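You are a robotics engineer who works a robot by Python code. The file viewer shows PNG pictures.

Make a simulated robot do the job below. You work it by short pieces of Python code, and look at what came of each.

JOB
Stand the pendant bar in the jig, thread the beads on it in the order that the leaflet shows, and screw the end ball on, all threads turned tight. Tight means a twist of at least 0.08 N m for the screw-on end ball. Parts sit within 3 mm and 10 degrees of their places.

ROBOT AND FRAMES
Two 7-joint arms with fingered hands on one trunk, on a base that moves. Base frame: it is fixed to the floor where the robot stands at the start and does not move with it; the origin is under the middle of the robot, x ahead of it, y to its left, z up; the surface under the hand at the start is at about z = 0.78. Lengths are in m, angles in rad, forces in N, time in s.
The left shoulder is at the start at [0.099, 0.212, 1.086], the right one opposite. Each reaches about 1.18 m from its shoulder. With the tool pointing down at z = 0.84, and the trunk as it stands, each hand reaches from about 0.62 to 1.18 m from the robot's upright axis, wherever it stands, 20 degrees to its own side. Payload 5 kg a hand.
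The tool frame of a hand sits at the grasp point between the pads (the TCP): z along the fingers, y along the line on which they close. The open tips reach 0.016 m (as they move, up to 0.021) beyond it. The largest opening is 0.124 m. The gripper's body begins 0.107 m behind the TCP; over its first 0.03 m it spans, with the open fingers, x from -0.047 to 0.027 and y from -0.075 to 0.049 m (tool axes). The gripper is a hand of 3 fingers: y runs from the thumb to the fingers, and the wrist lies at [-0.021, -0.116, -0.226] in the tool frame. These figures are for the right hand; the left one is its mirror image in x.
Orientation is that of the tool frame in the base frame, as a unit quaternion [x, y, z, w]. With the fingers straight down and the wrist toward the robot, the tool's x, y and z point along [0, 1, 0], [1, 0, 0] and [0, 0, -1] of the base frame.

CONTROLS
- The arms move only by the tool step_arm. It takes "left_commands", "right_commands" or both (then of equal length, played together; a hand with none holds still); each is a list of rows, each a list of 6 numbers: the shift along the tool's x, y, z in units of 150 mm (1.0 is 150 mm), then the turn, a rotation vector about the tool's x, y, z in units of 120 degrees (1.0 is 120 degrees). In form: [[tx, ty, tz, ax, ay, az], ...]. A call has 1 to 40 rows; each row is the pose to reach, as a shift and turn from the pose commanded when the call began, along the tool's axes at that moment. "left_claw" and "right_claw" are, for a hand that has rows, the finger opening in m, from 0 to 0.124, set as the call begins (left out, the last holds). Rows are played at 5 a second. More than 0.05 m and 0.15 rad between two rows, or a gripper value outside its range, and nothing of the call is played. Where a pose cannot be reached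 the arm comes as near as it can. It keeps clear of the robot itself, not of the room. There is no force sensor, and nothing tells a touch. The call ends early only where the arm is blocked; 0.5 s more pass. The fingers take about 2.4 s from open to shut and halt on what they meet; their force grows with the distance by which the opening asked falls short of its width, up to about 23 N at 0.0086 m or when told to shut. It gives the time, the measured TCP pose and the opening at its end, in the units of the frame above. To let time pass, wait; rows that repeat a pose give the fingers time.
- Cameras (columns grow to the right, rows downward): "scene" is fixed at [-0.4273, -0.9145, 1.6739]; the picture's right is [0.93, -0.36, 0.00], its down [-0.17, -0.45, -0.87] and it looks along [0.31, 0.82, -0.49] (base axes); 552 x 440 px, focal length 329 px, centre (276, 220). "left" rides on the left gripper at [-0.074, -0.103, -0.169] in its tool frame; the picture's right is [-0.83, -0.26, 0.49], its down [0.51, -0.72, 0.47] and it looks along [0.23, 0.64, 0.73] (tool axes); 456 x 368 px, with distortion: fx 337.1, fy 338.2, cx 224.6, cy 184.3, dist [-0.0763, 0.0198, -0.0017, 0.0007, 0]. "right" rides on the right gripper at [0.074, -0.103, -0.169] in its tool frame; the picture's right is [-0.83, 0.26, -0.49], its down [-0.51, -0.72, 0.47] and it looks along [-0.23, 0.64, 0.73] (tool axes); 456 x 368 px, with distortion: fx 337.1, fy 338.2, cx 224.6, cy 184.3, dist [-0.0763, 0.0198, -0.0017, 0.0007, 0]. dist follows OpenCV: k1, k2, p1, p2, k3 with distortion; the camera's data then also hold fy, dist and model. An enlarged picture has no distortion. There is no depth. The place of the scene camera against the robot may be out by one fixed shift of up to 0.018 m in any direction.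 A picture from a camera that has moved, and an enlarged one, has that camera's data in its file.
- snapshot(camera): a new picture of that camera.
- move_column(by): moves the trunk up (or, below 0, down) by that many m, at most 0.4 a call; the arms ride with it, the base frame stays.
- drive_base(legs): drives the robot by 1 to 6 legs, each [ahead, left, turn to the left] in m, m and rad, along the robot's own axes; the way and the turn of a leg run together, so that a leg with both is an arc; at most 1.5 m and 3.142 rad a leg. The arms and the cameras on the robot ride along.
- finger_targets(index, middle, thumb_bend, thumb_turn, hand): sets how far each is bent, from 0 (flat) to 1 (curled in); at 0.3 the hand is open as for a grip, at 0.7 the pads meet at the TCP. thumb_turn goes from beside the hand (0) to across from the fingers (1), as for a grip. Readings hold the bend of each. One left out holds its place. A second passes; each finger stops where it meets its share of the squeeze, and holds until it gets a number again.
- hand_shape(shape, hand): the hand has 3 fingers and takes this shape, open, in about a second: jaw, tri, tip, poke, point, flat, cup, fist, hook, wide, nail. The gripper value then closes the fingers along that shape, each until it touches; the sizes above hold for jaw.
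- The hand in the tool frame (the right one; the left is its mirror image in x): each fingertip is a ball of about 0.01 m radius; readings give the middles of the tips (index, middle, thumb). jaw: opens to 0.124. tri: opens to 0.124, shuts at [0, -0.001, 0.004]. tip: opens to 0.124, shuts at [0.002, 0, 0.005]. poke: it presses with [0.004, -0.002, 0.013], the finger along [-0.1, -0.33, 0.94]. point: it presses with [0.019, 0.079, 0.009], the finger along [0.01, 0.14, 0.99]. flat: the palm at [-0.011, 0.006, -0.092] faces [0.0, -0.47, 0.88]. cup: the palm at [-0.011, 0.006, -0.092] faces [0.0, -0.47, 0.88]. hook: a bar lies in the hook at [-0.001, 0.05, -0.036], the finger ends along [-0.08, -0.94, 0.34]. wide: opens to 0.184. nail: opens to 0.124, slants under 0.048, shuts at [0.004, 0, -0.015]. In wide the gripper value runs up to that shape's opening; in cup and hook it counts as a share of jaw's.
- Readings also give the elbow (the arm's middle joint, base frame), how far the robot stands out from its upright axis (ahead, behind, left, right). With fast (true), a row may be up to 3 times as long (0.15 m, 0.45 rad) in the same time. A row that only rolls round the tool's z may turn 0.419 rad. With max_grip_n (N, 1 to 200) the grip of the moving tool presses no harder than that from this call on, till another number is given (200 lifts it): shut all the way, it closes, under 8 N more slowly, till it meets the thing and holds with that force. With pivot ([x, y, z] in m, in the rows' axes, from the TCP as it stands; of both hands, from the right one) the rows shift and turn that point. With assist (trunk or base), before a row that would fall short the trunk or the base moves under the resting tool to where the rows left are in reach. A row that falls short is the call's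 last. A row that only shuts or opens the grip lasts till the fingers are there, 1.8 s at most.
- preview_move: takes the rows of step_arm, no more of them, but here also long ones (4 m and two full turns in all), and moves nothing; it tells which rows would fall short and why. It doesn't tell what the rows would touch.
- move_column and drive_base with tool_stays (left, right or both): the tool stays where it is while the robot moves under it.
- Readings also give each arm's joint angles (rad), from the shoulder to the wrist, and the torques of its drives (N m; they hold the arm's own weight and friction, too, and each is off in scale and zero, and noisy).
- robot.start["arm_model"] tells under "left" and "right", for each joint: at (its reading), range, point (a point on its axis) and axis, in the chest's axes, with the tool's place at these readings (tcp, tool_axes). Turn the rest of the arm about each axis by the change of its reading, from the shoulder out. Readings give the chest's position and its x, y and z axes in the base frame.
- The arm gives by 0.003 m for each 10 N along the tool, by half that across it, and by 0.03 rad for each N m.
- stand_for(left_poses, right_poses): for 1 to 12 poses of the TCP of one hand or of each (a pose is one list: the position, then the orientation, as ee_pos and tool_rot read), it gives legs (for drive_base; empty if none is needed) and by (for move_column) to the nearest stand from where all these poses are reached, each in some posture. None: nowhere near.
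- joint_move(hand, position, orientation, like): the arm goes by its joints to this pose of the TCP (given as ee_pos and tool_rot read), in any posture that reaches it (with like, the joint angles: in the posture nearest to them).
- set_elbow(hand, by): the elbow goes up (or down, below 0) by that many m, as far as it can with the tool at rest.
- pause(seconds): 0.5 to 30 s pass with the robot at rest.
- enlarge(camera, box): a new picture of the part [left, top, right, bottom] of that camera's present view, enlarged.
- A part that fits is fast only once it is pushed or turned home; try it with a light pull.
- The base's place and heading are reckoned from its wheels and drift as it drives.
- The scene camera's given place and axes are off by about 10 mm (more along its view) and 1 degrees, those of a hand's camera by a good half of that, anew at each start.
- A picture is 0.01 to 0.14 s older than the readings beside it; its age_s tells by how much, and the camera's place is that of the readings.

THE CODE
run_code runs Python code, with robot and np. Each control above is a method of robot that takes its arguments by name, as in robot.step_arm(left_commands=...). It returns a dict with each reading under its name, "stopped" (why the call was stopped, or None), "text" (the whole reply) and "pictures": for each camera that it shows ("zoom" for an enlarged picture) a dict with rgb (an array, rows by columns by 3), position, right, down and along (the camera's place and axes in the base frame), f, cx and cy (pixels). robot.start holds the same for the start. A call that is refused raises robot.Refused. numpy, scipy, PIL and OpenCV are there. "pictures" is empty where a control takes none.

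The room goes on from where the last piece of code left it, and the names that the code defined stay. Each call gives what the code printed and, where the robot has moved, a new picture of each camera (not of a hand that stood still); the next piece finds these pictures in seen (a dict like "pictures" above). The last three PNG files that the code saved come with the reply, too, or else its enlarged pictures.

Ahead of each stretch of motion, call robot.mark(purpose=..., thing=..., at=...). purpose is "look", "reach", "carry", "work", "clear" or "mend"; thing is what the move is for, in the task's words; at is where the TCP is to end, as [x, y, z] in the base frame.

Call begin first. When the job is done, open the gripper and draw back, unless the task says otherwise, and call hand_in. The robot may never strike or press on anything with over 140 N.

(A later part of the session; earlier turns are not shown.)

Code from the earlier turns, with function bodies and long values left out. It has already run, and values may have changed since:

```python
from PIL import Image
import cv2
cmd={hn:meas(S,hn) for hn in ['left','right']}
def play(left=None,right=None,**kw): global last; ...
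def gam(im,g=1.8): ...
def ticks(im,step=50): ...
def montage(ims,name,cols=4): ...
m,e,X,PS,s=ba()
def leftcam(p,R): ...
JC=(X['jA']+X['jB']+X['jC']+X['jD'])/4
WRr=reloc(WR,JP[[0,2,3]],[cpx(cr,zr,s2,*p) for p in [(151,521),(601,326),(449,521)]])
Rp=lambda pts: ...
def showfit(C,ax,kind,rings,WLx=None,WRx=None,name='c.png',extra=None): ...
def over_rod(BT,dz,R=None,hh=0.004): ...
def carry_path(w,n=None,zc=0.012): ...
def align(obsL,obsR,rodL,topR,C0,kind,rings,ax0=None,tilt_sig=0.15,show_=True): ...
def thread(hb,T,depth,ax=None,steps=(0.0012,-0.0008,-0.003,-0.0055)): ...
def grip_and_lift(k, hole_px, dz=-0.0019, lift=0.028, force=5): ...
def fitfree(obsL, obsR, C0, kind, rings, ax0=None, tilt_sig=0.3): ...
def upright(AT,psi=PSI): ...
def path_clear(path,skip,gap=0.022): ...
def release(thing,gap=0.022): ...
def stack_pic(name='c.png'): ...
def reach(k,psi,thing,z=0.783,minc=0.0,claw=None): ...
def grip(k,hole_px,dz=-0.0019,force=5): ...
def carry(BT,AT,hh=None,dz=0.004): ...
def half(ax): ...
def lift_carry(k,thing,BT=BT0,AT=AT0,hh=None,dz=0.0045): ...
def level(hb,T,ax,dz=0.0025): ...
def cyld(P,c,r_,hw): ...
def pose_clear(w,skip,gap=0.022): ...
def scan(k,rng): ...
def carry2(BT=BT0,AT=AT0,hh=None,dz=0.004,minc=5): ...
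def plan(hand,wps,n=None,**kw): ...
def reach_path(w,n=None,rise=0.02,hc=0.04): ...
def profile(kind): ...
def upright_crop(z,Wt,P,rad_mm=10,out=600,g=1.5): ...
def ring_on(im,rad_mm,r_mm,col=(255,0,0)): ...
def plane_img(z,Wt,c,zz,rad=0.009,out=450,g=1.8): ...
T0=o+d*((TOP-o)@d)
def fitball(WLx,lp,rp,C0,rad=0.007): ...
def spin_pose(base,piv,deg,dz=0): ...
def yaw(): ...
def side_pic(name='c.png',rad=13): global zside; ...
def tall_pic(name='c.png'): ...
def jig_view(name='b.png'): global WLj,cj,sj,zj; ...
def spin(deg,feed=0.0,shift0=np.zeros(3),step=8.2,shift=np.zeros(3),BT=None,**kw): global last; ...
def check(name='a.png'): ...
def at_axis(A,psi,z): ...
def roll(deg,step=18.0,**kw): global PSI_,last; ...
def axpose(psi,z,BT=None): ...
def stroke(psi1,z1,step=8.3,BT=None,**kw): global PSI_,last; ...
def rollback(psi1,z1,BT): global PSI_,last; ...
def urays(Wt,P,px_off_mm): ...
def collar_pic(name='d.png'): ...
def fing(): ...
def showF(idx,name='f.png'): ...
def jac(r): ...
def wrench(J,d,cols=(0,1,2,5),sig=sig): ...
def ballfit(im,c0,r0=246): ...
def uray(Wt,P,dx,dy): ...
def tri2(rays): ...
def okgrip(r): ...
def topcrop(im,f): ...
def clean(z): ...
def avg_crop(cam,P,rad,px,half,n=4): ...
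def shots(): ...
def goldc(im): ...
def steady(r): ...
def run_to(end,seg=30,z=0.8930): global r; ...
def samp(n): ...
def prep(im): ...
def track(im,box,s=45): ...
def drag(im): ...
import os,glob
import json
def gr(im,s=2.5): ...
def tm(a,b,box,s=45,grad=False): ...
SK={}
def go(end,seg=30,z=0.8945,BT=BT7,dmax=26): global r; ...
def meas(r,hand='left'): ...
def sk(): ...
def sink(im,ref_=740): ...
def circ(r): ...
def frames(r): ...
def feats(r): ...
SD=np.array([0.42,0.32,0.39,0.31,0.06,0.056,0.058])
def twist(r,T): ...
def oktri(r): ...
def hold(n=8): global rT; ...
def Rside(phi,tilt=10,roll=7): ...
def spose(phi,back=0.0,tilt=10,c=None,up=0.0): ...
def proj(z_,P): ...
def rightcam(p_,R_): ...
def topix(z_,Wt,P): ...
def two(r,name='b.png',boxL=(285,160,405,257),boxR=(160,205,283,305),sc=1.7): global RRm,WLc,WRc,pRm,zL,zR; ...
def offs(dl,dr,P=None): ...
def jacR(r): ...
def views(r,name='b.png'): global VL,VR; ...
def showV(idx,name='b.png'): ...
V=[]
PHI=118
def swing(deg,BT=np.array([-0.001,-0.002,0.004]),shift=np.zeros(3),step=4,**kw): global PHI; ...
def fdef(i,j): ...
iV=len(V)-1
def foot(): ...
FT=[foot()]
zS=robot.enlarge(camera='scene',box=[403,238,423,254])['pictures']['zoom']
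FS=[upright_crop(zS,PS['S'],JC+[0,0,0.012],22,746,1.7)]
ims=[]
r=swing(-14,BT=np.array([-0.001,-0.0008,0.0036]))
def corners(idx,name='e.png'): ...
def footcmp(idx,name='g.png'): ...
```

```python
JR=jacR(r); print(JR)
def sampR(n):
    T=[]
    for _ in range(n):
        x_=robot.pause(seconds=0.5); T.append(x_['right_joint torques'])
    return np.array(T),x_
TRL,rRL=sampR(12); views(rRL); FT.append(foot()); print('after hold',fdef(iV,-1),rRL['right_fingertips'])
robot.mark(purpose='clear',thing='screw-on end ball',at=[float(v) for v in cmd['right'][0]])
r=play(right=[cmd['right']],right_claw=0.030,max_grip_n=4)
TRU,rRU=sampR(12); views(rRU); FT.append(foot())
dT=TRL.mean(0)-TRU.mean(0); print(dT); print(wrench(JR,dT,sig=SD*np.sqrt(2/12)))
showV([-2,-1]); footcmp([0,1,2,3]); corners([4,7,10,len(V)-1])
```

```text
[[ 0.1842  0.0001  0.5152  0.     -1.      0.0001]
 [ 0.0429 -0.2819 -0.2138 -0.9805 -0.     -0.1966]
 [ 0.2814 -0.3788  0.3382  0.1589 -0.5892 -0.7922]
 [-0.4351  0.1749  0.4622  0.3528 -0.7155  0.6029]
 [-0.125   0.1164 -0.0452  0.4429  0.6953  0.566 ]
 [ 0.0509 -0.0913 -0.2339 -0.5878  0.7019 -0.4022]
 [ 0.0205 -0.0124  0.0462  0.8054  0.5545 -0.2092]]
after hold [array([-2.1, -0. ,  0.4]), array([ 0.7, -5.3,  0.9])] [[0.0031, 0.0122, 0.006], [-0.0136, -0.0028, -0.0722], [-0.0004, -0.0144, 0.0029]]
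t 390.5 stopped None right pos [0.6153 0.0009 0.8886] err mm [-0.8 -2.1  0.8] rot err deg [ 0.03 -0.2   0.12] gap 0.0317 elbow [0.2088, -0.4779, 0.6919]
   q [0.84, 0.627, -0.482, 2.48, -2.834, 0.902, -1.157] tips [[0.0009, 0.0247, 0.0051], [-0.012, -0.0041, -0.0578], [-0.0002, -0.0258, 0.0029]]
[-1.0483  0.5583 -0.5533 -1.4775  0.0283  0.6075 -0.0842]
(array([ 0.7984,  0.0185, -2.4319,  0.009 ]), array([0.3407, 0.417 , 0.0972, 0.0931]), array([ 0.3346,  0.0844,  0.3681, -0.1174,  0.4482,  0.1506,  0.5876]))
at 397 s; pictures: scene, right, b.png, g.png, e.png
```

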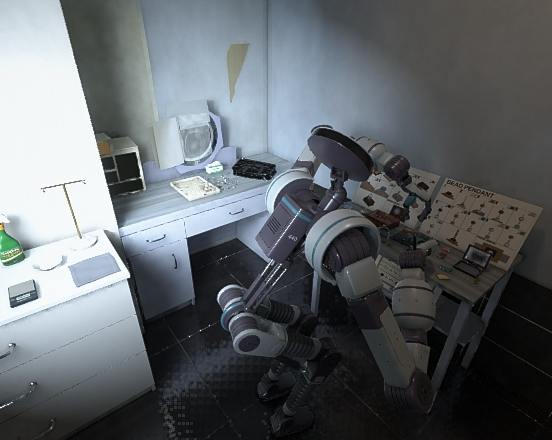

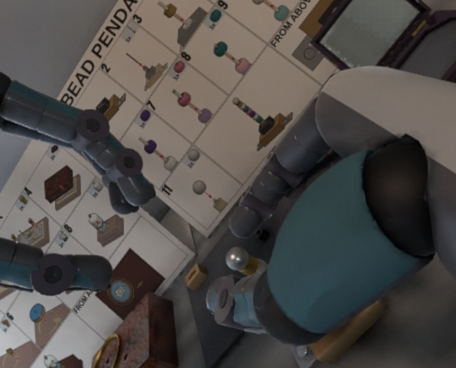

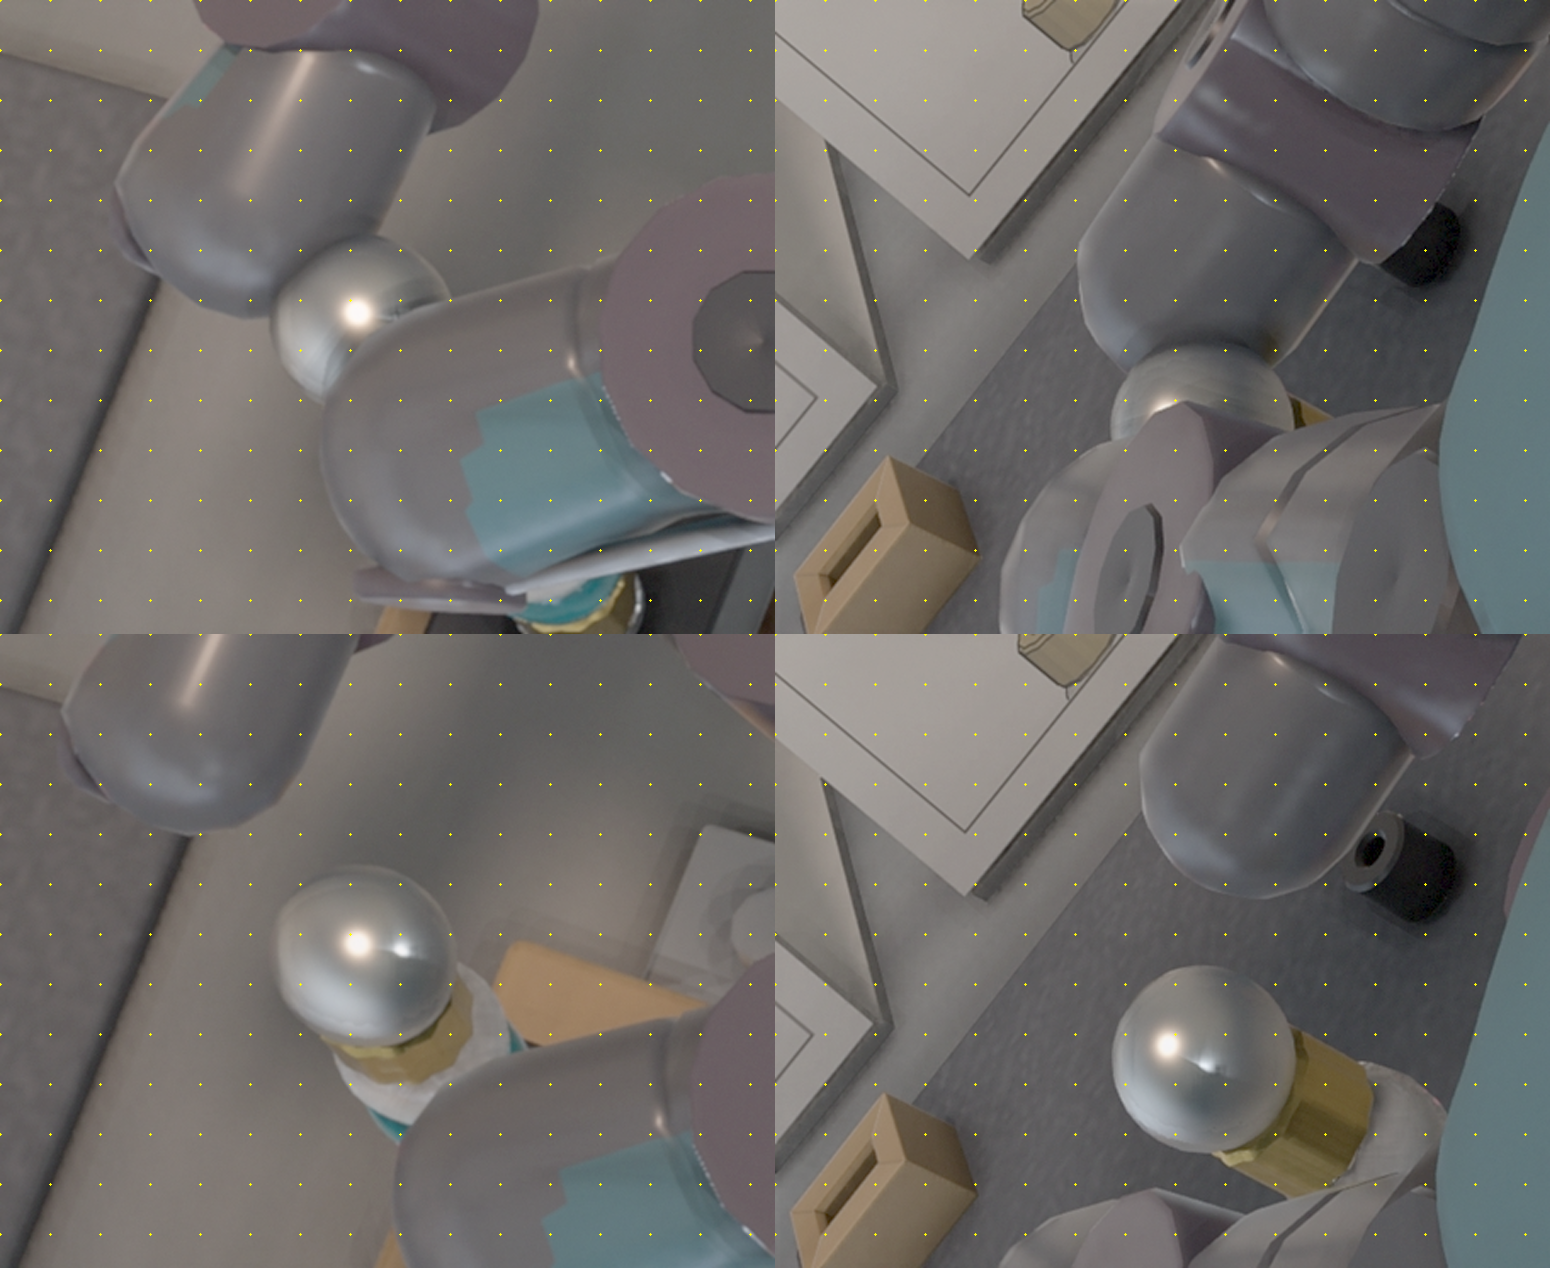

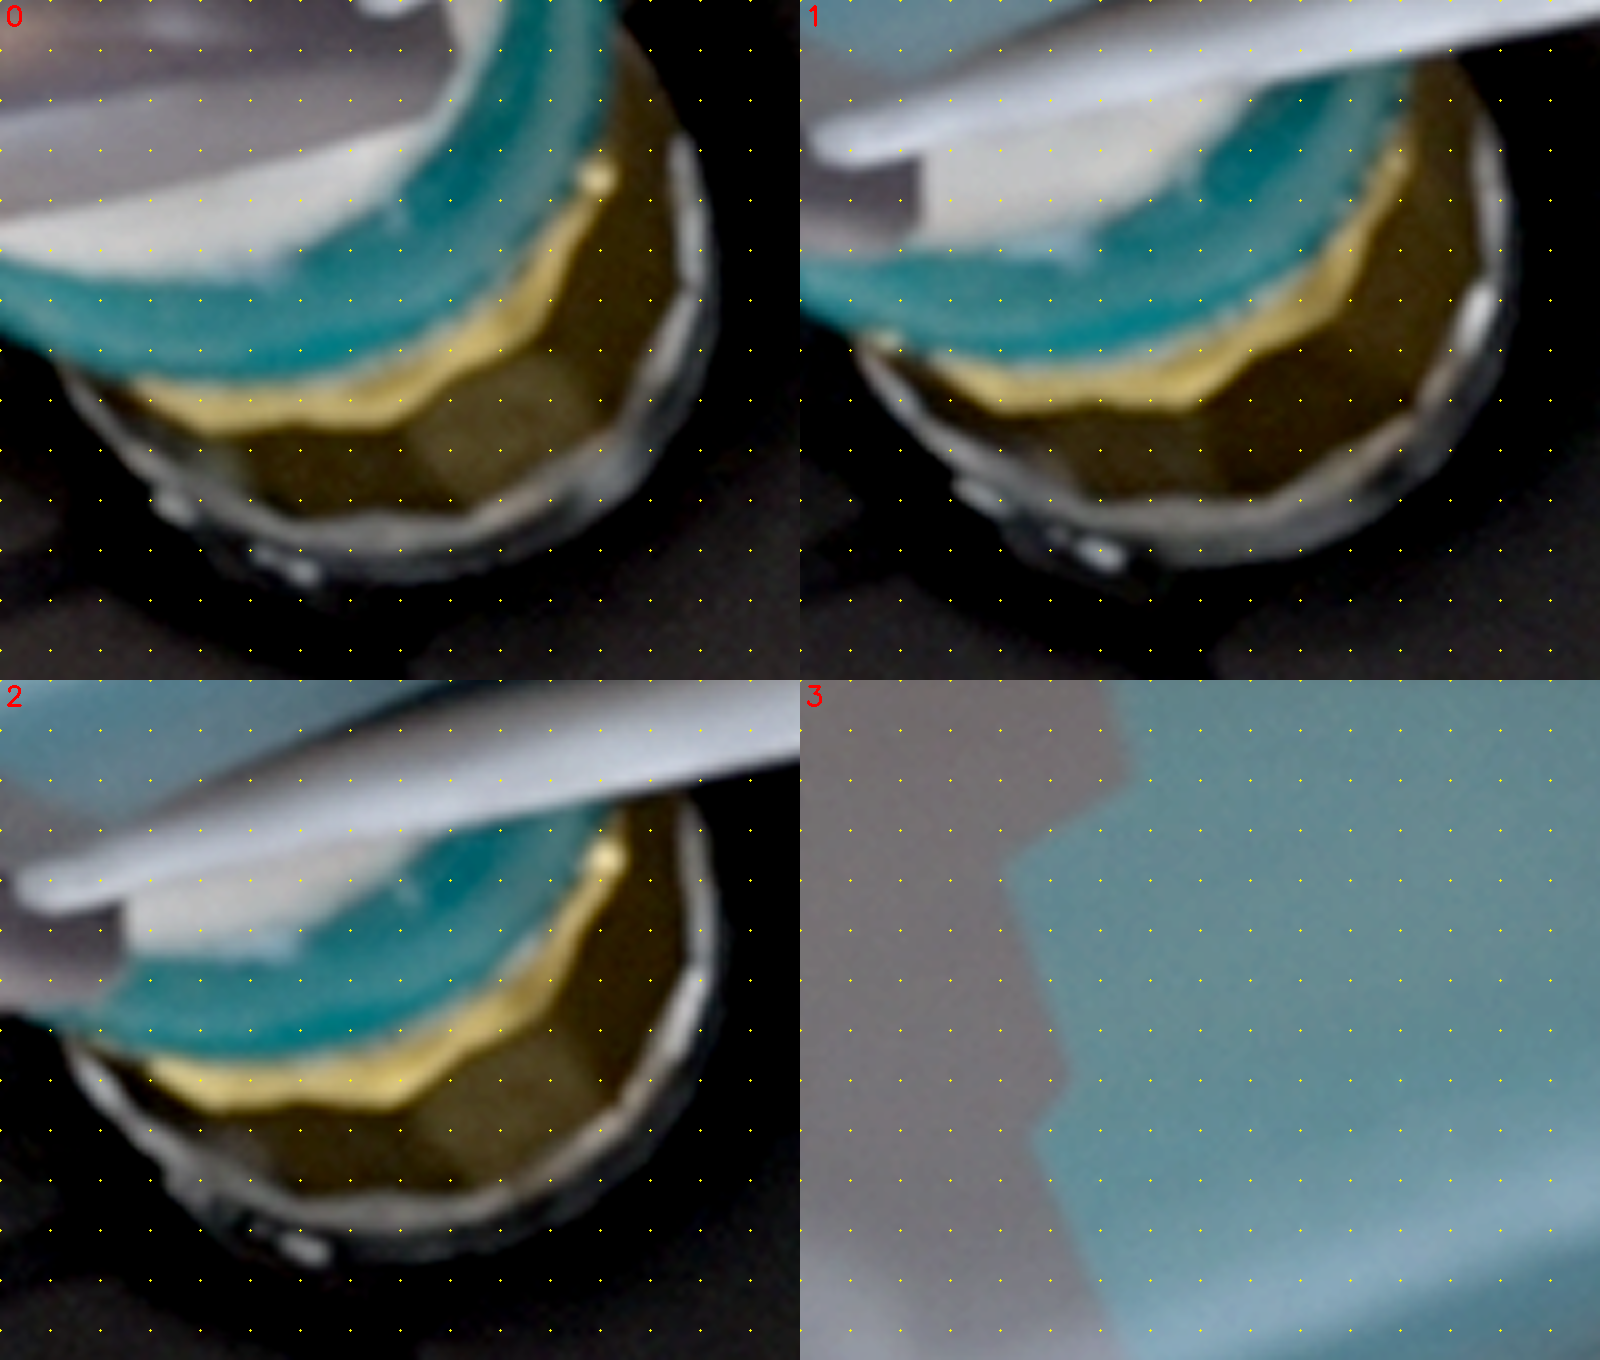

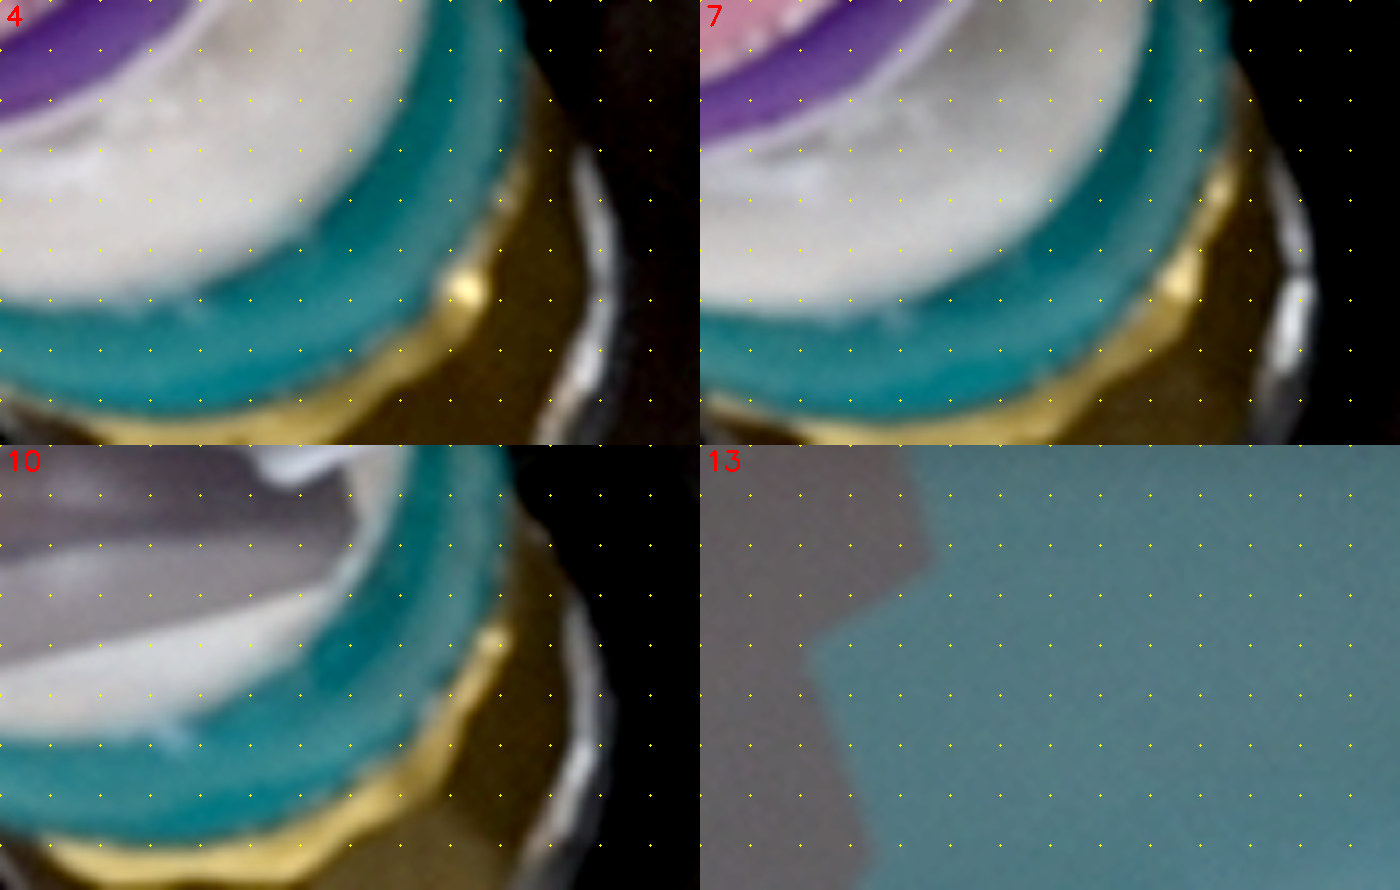

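```python
lst2=[]
for f_ in sorted(glob.glob('pics/*_zoom.json'),key=lambda s:int(os.path.basename(s).split('_')[0])):
    d_=json.load(open(f_)); n_=int(os.path.basename(f_).split('_')[0])
    if n_>853 and abs(d_.get('f',0)-2069)<3 and d_['position'][1]<-0.2 and d_['position'][0]>0.4:
        z_=dict(d_); z_['rgb']=np.array(Image.open(f_.replace('.json','.png')).convert('RGB')); SK[n_]=upright_crop(z_,WRr,T0+[0,0,-0.008],19,1330,1.4); lst2.append(n_)
print(lst2)
def glint(im,box=(480,330,760,520),h=110):
    g_=gr(im,3); sub=g_[box[1]:box[3],box[0]:box[2]]; j,i=np.unravel_index(np.argmax(sub),sub.shape); cx,cy=i+box[0],j+box[1]
    c_=gr(im,2)[cy-h:cy+h,cx-h+20:cx+h-20]; hp=c_-cv2.GaussianBlur(gr(im,2),(0,0),22)[cy-h:cy+h,cx-h+20:cx+h-20]
    return np.clip(110+hp*6,0,255).astype(np.uint8)
ims=[]
for n_ in [385,393,400,401,417,423,456,458,483,509,537,556,599,605,617,718,737,740,779,784,789,805,814,825,847,851,853]+lst2:
    im_=cv2.cvtColor(glint(SK[n_]),cv2.COLOR_GRAY2RGB); cv2.putText(im_,str(n_),(3,18),0,0.6,(255,255,0),2); ims.append(im_)
while len(ims)%9: ims.append(np.zeros_like(ims[0]))
montage(ims,'e.png',9)
```

```text
[861, 892, 894, 897, 903, 907, 911, 917, 935, 939, 959]
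at 397 s; pictures: e.png
```

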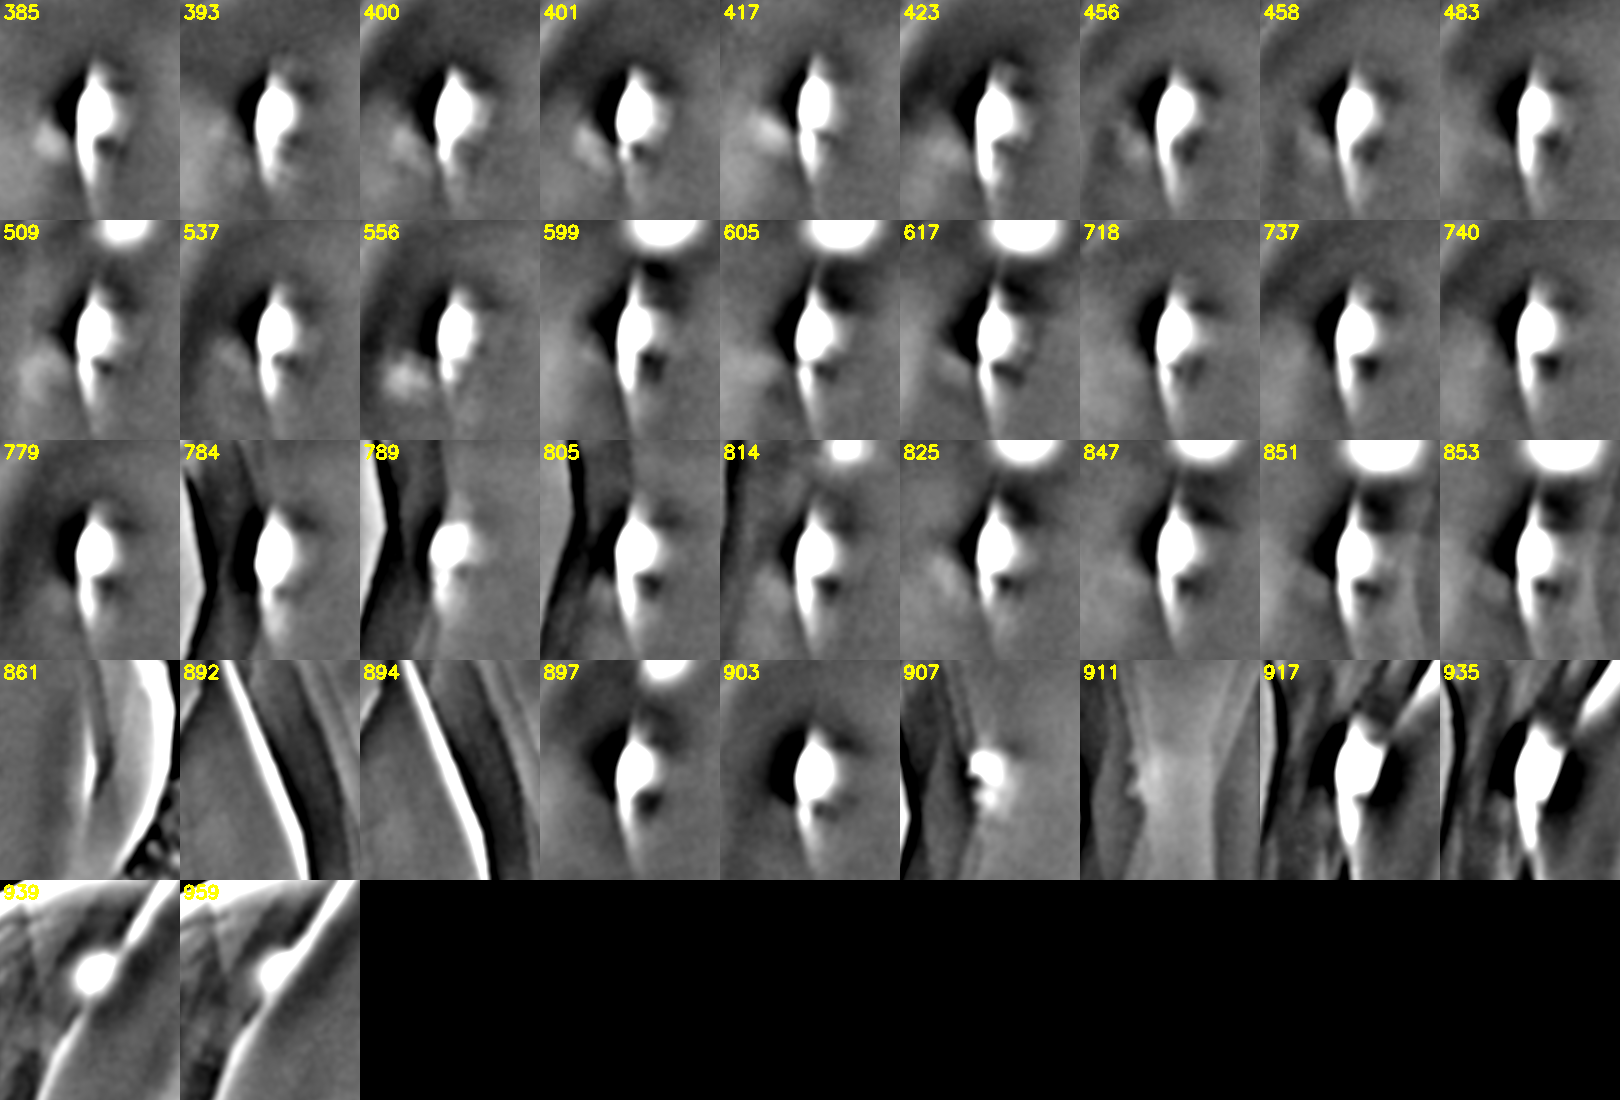

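```python
from scipy.ndimage import map_coordinates
def ballzoom(cam,r_,n=3):
    W_=leftcam(*meas(r_,'left')) if cam=='left' else rightcam(*meas(r_,'right'))
    box={'left':[290,218,366,279],'right':[200,228,276,289]}[cam]
    zs_=[robot.enlarge(camera=cam,box=box)['pictures']['zoom'] for _ in range(n)]
    z_=dict(zs_[0]); z_['rgb']=np.mean([a_['rgb'].astype(np.float32) for a_ in zs_],0); return z_,W_
def outline(z_,c0,r0,it=3):
    g_=[cv2.GaussianBlur(z_['rgb'][...,k].astype(np.float32),(0,0),0.8) for k in range(3)]
    th=np.radians(np.arange(0,360,1.0)); c=np.array(c0,float); R_=r0
    for k in range(it):
        w=5 if k==0 else 3
        rr=np.arange(-w,w+0.01,0.25)+R_
        X=c[0]+np.outer(np.cos(th),rr); Y=c[1]+np.outer(np.sin(th),rr)
        G=sum(np.gradient(map_coordinates(a_,[Y,X],order=3),axis=1)**2 for a_ in g_)
        wt=G**2; re=(wt*rr).sum(1)/wt.sum(1); st=np.sqrt(G.max(1))
        ok=st>np.percentile(st,15)
        for _ in range(4):
            A_m=np.c_[np.ones(360),np.cos(th),np.sin(th),np.cos(2*th),np.sin(2*th)]; s_=np.linalg.lstsq(A_m[ok],re[ok],rcond=None)[0]; e_=re-A_m@s_; ok=ok&(np.abs(e_)<1.5)
        R_=s_[0]; c=c+s_[1:3]
    return th,e_,ok,st,c,R_
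def lon(z_,W_,th,c,R_):
    d0=W_[0]@np.array([(c[0]-z_['cx'])/z_['f'],(c[1]-z_['cy'])/z_['f'],1]); d0/=np.linalg.norm(d0)
    D=np.c_[(c[0]+R_*np.cos(th)-z_['cx'])/z_['f'],(c[1]+R_*np.sin(th)-z_['cy'])/z_['f'],np.ones(len(th))]@W_[0].T; D/=np.linalg.norm(D,axis=1)[:,None]
    nrm=d0*0+D*(D@d0)[:,None]-d0; nrm/=np.linalg.norm(nrm,axis=1)[:,None]
    return np.arctan2(nrm[:,1],nrm[:,0]),np.arcsin(nrm[:,2])
BZ={c_:ballzoom(c_,rRU) for c_ in ('left','right')}
ims=[]
for c_ in BZ:
    ims.append(ticks(cv2.resize(gam(np.clip(BZ[c_][0]['rgb'],0,255).astype(np.uint8),1.8),None,fx=2,fy=2,interpolation=cv2.INTER_CUBIC)))
montage(ims,'e.png',2)
```

```text
at 397 s; pictures: e.png
```

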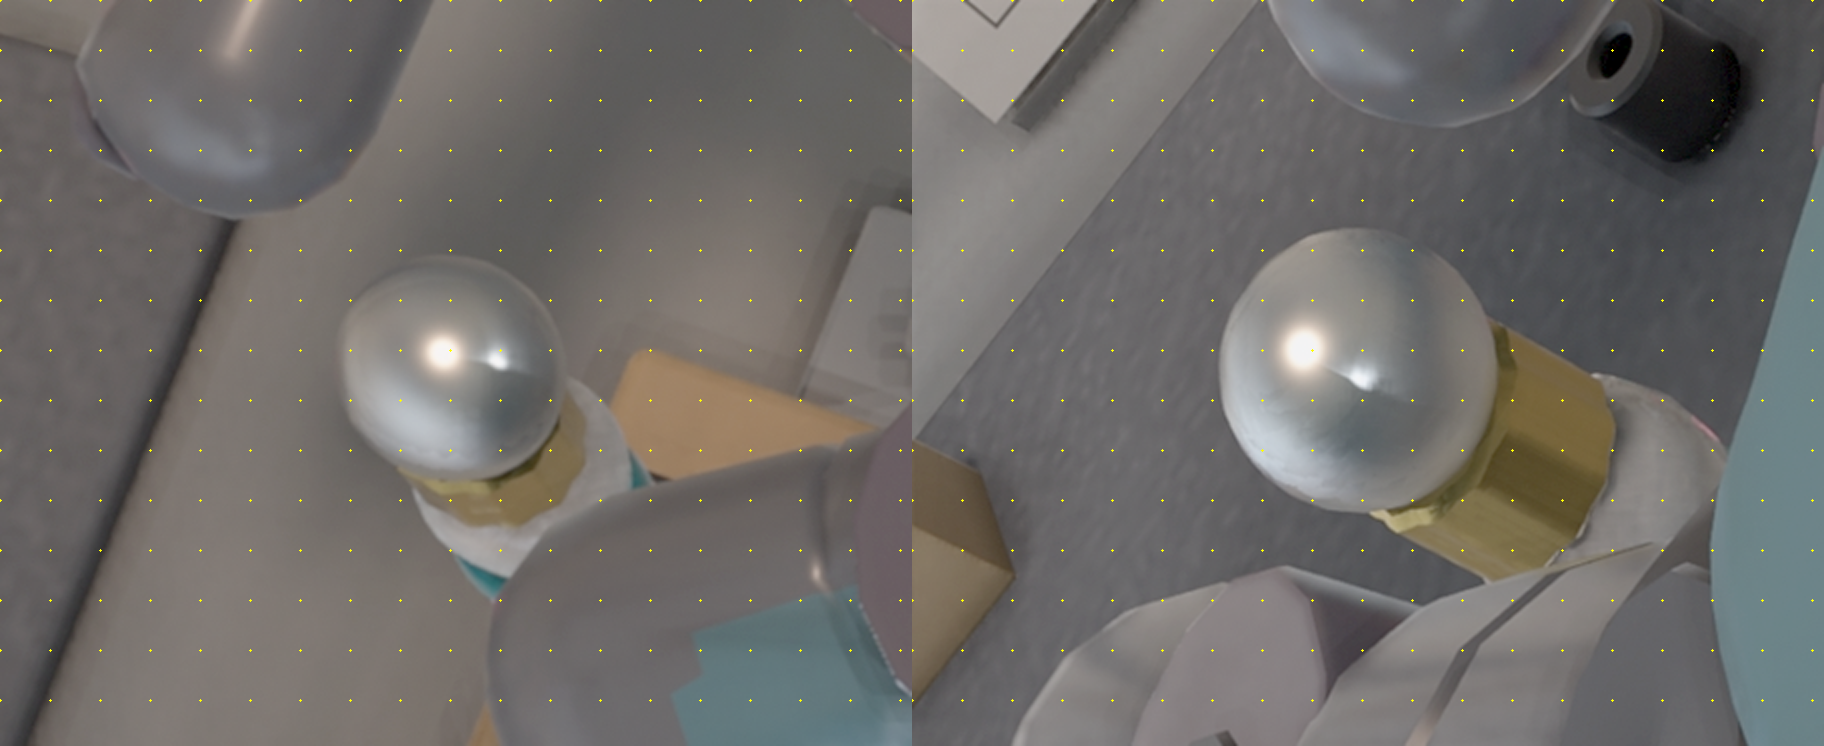

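```python
def spec(z_,W_,c0,r0,Ns=range(8,50),pl=None):
    th,e_,ok,st,c,R_=outline(z_,c0,r0); la,ph=lon(z_,W_,th,c,R_)
    from scipy.ndimage import gaussian_filter1d as gf
    w=ok*np.minimum(st/np.median(st),1.0)**2
    e2=np.where(ok,e_,0); e2=e2-gf(e2*w,9,mode='wrap')/(gf(w,9,mode='wrap')+1e-6); w=w*np.cos(ph)**2
    A_={N:2*(w*e2*np.exp(1j*N*la)).sum()/w.sum() for N in Ns}
    if pl is not None: pl.append((np.degrees(la),np.where(ok,e2,np.nan),np.degrees(th)))
    return A_,c,R_
pl=[]
for c_,c0,r0 in (('left',(226,184),57),('right',(223,185),70)):
    A_,c,R_=spec(*BZ[c_],c0,r0,pl=pl); print(c_,np.round(c,1),round(R_,1),' '.join('%d:%.2f'%(N,abs(a_)) for N,a_ in A_.items()))
im_=np.full((500,1460,3),255,np.uint8)
for k,(la,e2,th) in enumerate(pl):
    for x_ in range(0,361,15): cv2.line(im_,(10+4*x_,0),(10+4*x_,500),(220,220,220),1)
    for a_,b_ in zip(la,e2):
        if np.isfinite(b_): cv2.circle(im_,(int(10+4*(a_+180)),int(125+250*k-b_*120)),2,(200*k,0,200*(1-k)),-1)
Image.fromarray(im_).save('e.png')
```

```text
left [226.8 184.1] 56.3 8:0.09 9:0.07 10:0.15 11:0.13 12:0.10 13:0.09 14:0.02 15:0.12 16:0.08 17:0.01 18:0.09 19:0.13 20:0.09 21:0.04 22:0.04 23:0.10 24:0.10 25:0.09 26:0.03 27:0.04 28:0.10 29:0.07 30:0.09 31:0.01 32:0.05 33:0.06 34:0.05 35:0.05 36:0.04 37:0.05 38:0.06 39:0.01 40:0.02 41:0.04 42:0.02 43:0.05 44:0.03 45:0.04 46:0.04 47:0.03 48:0.03 49:0.04
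right [222.8 184.6] 69.9 8:0.10 9:0.10 10:0.07 11:0.10 12:0.03 13:0.06 14:0.03 15:0.04 16:0.06 17:0.02 18:0.08 19:0.02 20:0.05 21:0.05 22:0.02 23:0.04 24:0.04 25:0.01 26:0.04 27:0.06 28:0.04 29:0.09 30:0.07 31:0.09 32:0.10 33:0.10 34:0.10 35:0.12 36:0.10 37:0.11 38:0.10 39:0.08 40:0.09 41:0.07 42:0.06 43:0.08 44:0.05 45:0.06 46:0.07 47:0.05 48:0.07 49:0.05
at 397 s; pictures: e.png
```

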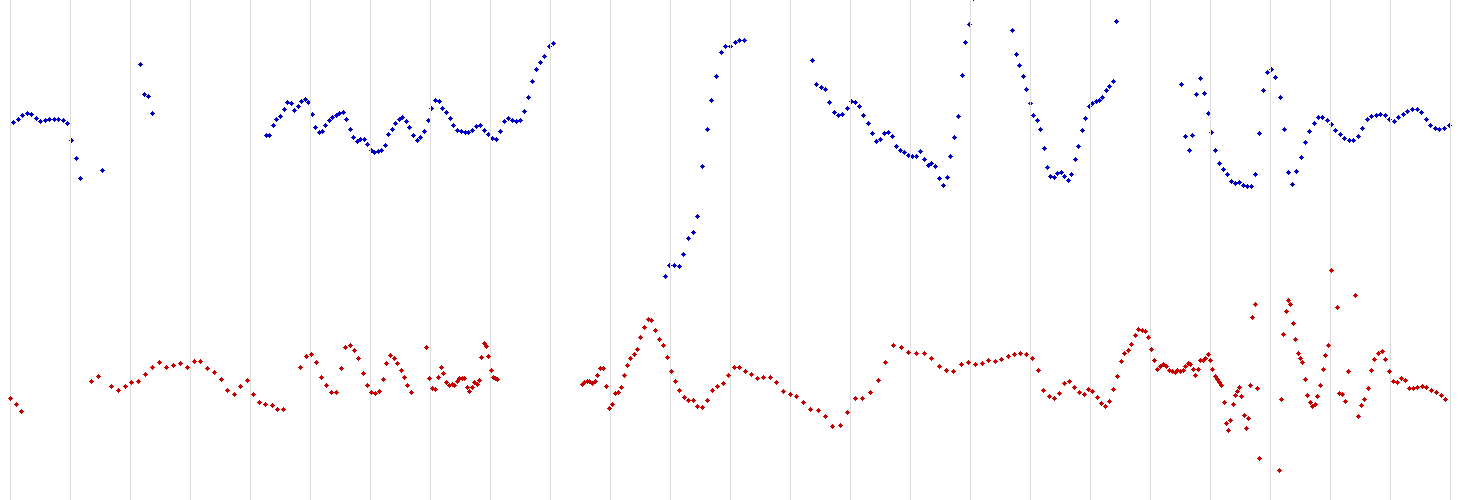

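```python
L1_=[]
for f_ in sorted(glob.glob('pics/*_left.png'),key=lambda s:int(os.path.basename(s).split('_')[0])):
    n_=int(os.path.basename(f_).split('_')[0])
    if 430<n_<470 or 900<n_<962: L1_.append((n_,f_))
print([n_ for n_,_ in L1_])
ims=[]
for n_,f_ in L1_:
    a_=np.array(Image.open(f_).convert('RGB'))[195:305,175:285]
    im_=ticks(cv2.resize(gam(a_,1.9),None,fx=4,fy=4,interpolation=cv2.INTER_CUBIC),40); cv2.putText(im_,str(n_),(5,25),0,0.8,(255,0,0),2); ims.append(im_)
ims=ims[:16]
while len(ims)%4: ims.append(np.zeros_like(ims[0]))
montage(ims,'e.png',4)
```

```text
[431, 435, 443, 448, 453, 459, 463, 469, 904, 908, 912, 918, 936, 940, 960]
at 397 s; pictures: e.png
```

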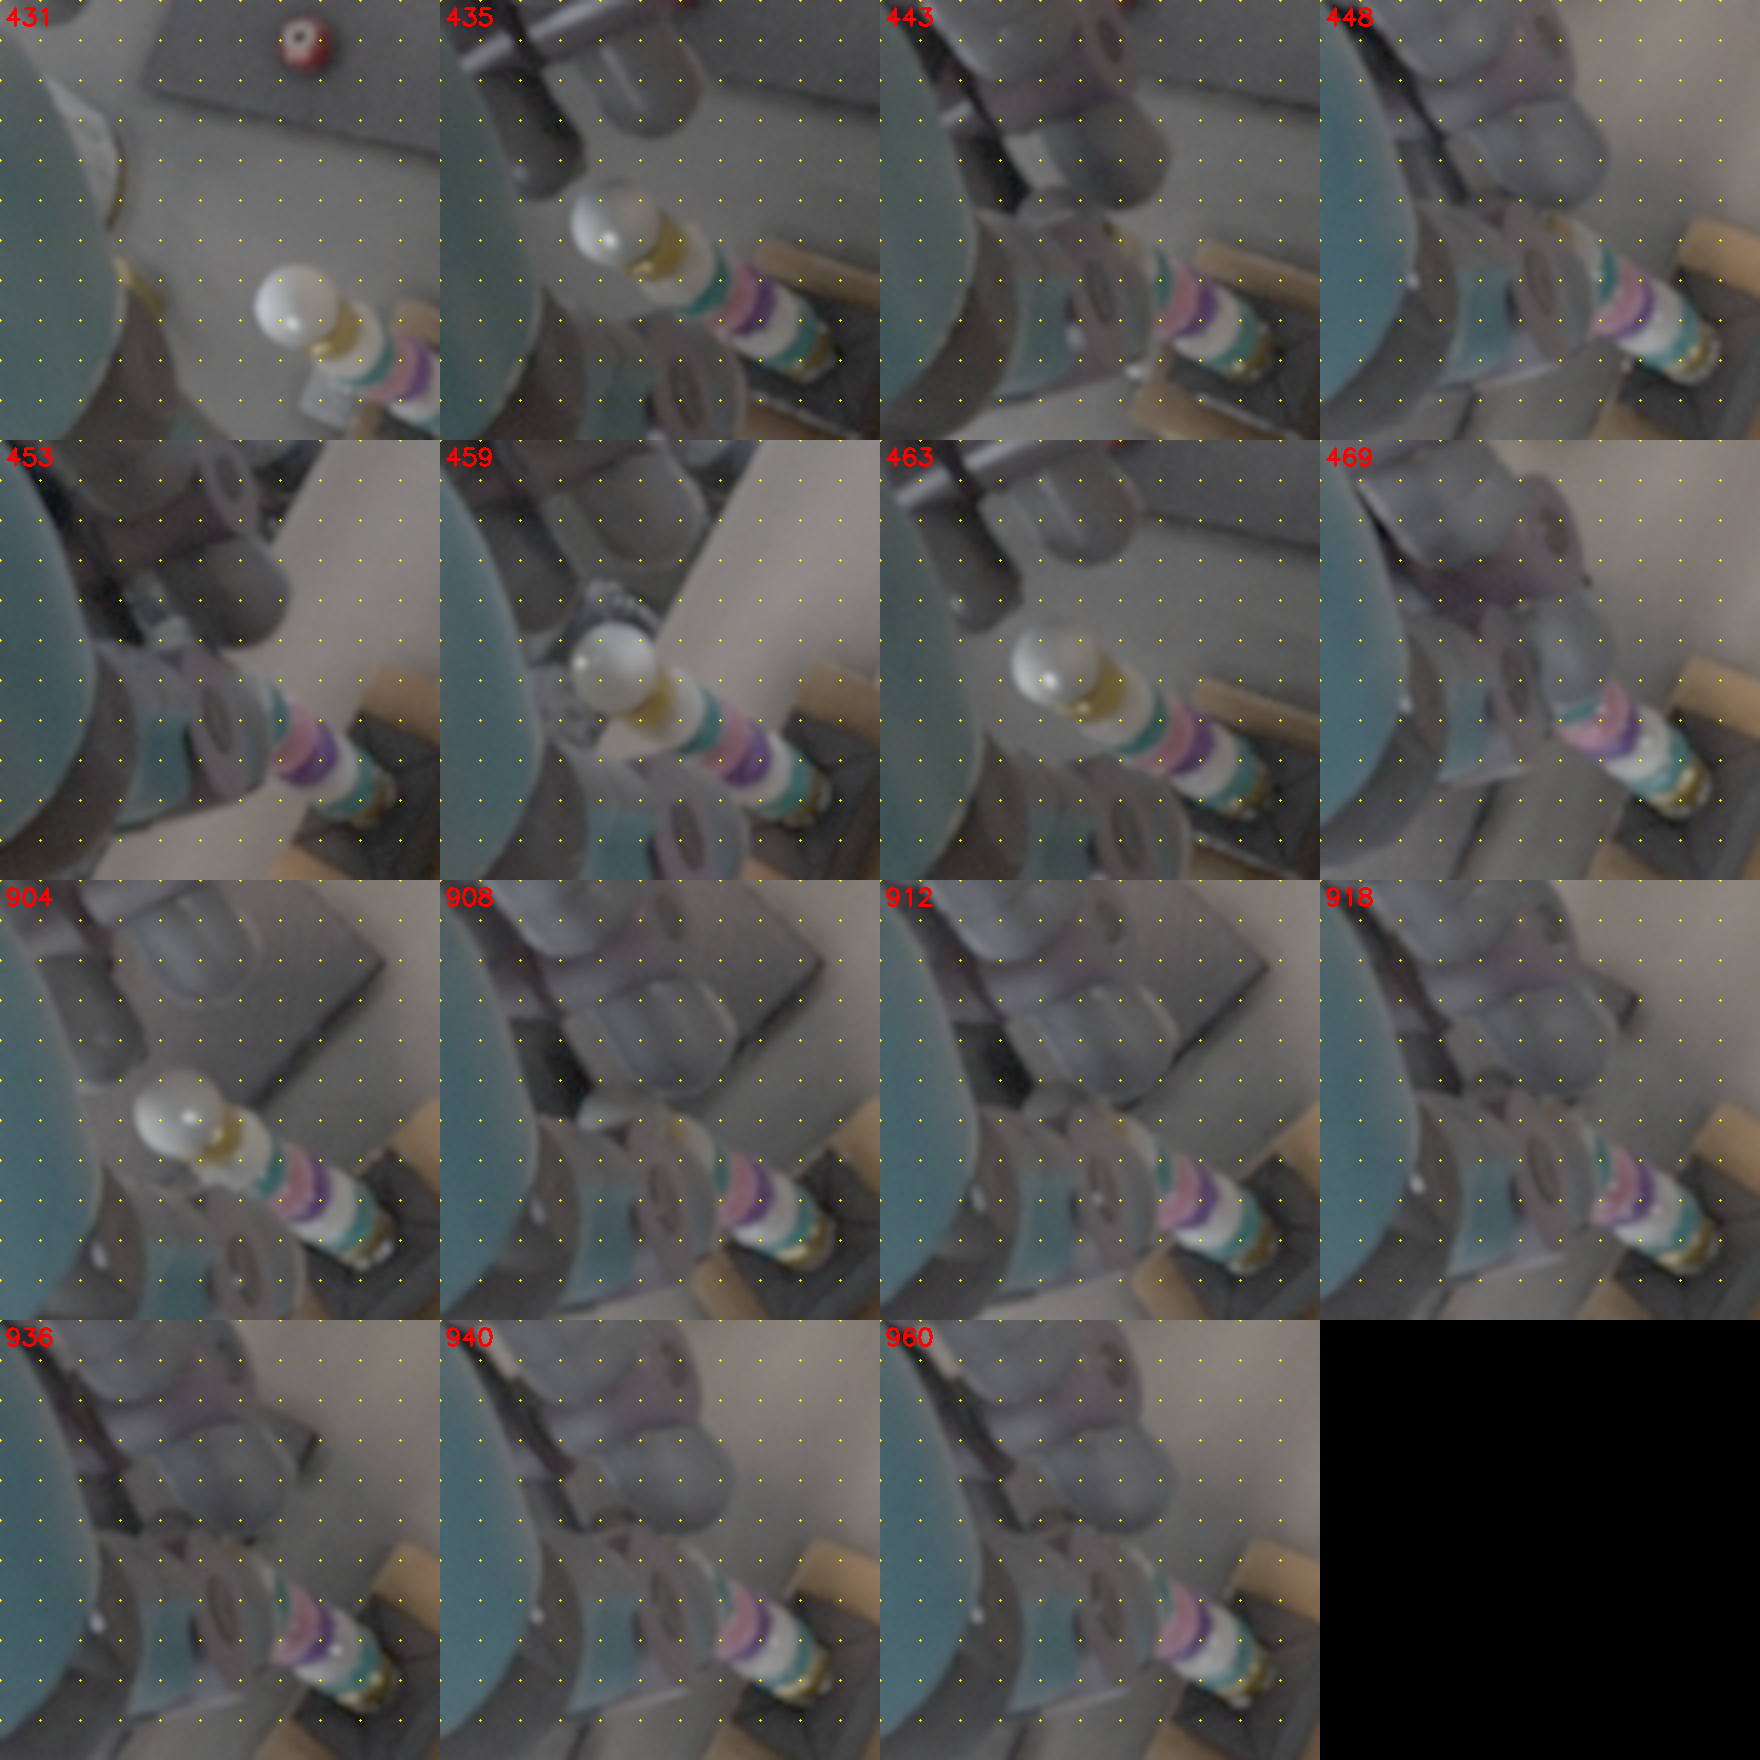

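```python
pa,Ra=cmd['right']; BS=np.array([-0.001,-0.0012,0.0036]); PIV=pa+Ra@BS; print(PIV)
def back(phi,piv):
    global PHI
    pa,Ra=cmd['right']; deg=phi-PHI; n_=int(np.ceil(abs(deg)/7.5))+1; p_0=pa+Ra@BS
    v_=np.ones(n_); v_[0]=v_[-1]=0.5; path=[]
    for u_ in np.cumsum(v_)/v_.sum():
        R_=Rside(PHI+deg*u_); path.append((p_0+(piv-p_0)*u_-R_@BS,R_))
    robot.mark(purpose='reach',thing='screw-on end ball',at=[float(v) for v in path[-1][0]])
    r=play(right=path); PHI=phi; return r
print(np.abs(Rside(72)-Ra).max())
r=back(128,PIV+[0,0,0.0]); views(r); FT.append(foot()); showV([4,-1]); footcmp([2,len(FT)-1])
```

```text
[0.6159 0.0067 0.8864]
7.771561172376096e-16
t 398.8 stopped None right pos [0.6194 0.0032 0.8895] err mm [ 0.4 -1.6  1.7] rot err deg [ 0.16  0.09 -0.05] gap 0.0314 elbow [0.3462, -0.5355, 0.8136]
   q [1.323, 0.789, -0.74, 1.932, -1.054, 0.908, -2.588] tips [[0.0009, 0.0247, 0.0051], [-0.0118, -0.004, -0.0563], [-0.0002, -0.0258, 0.0029]]
at 399 s; pictures: scene, right, b.png, g.png
```

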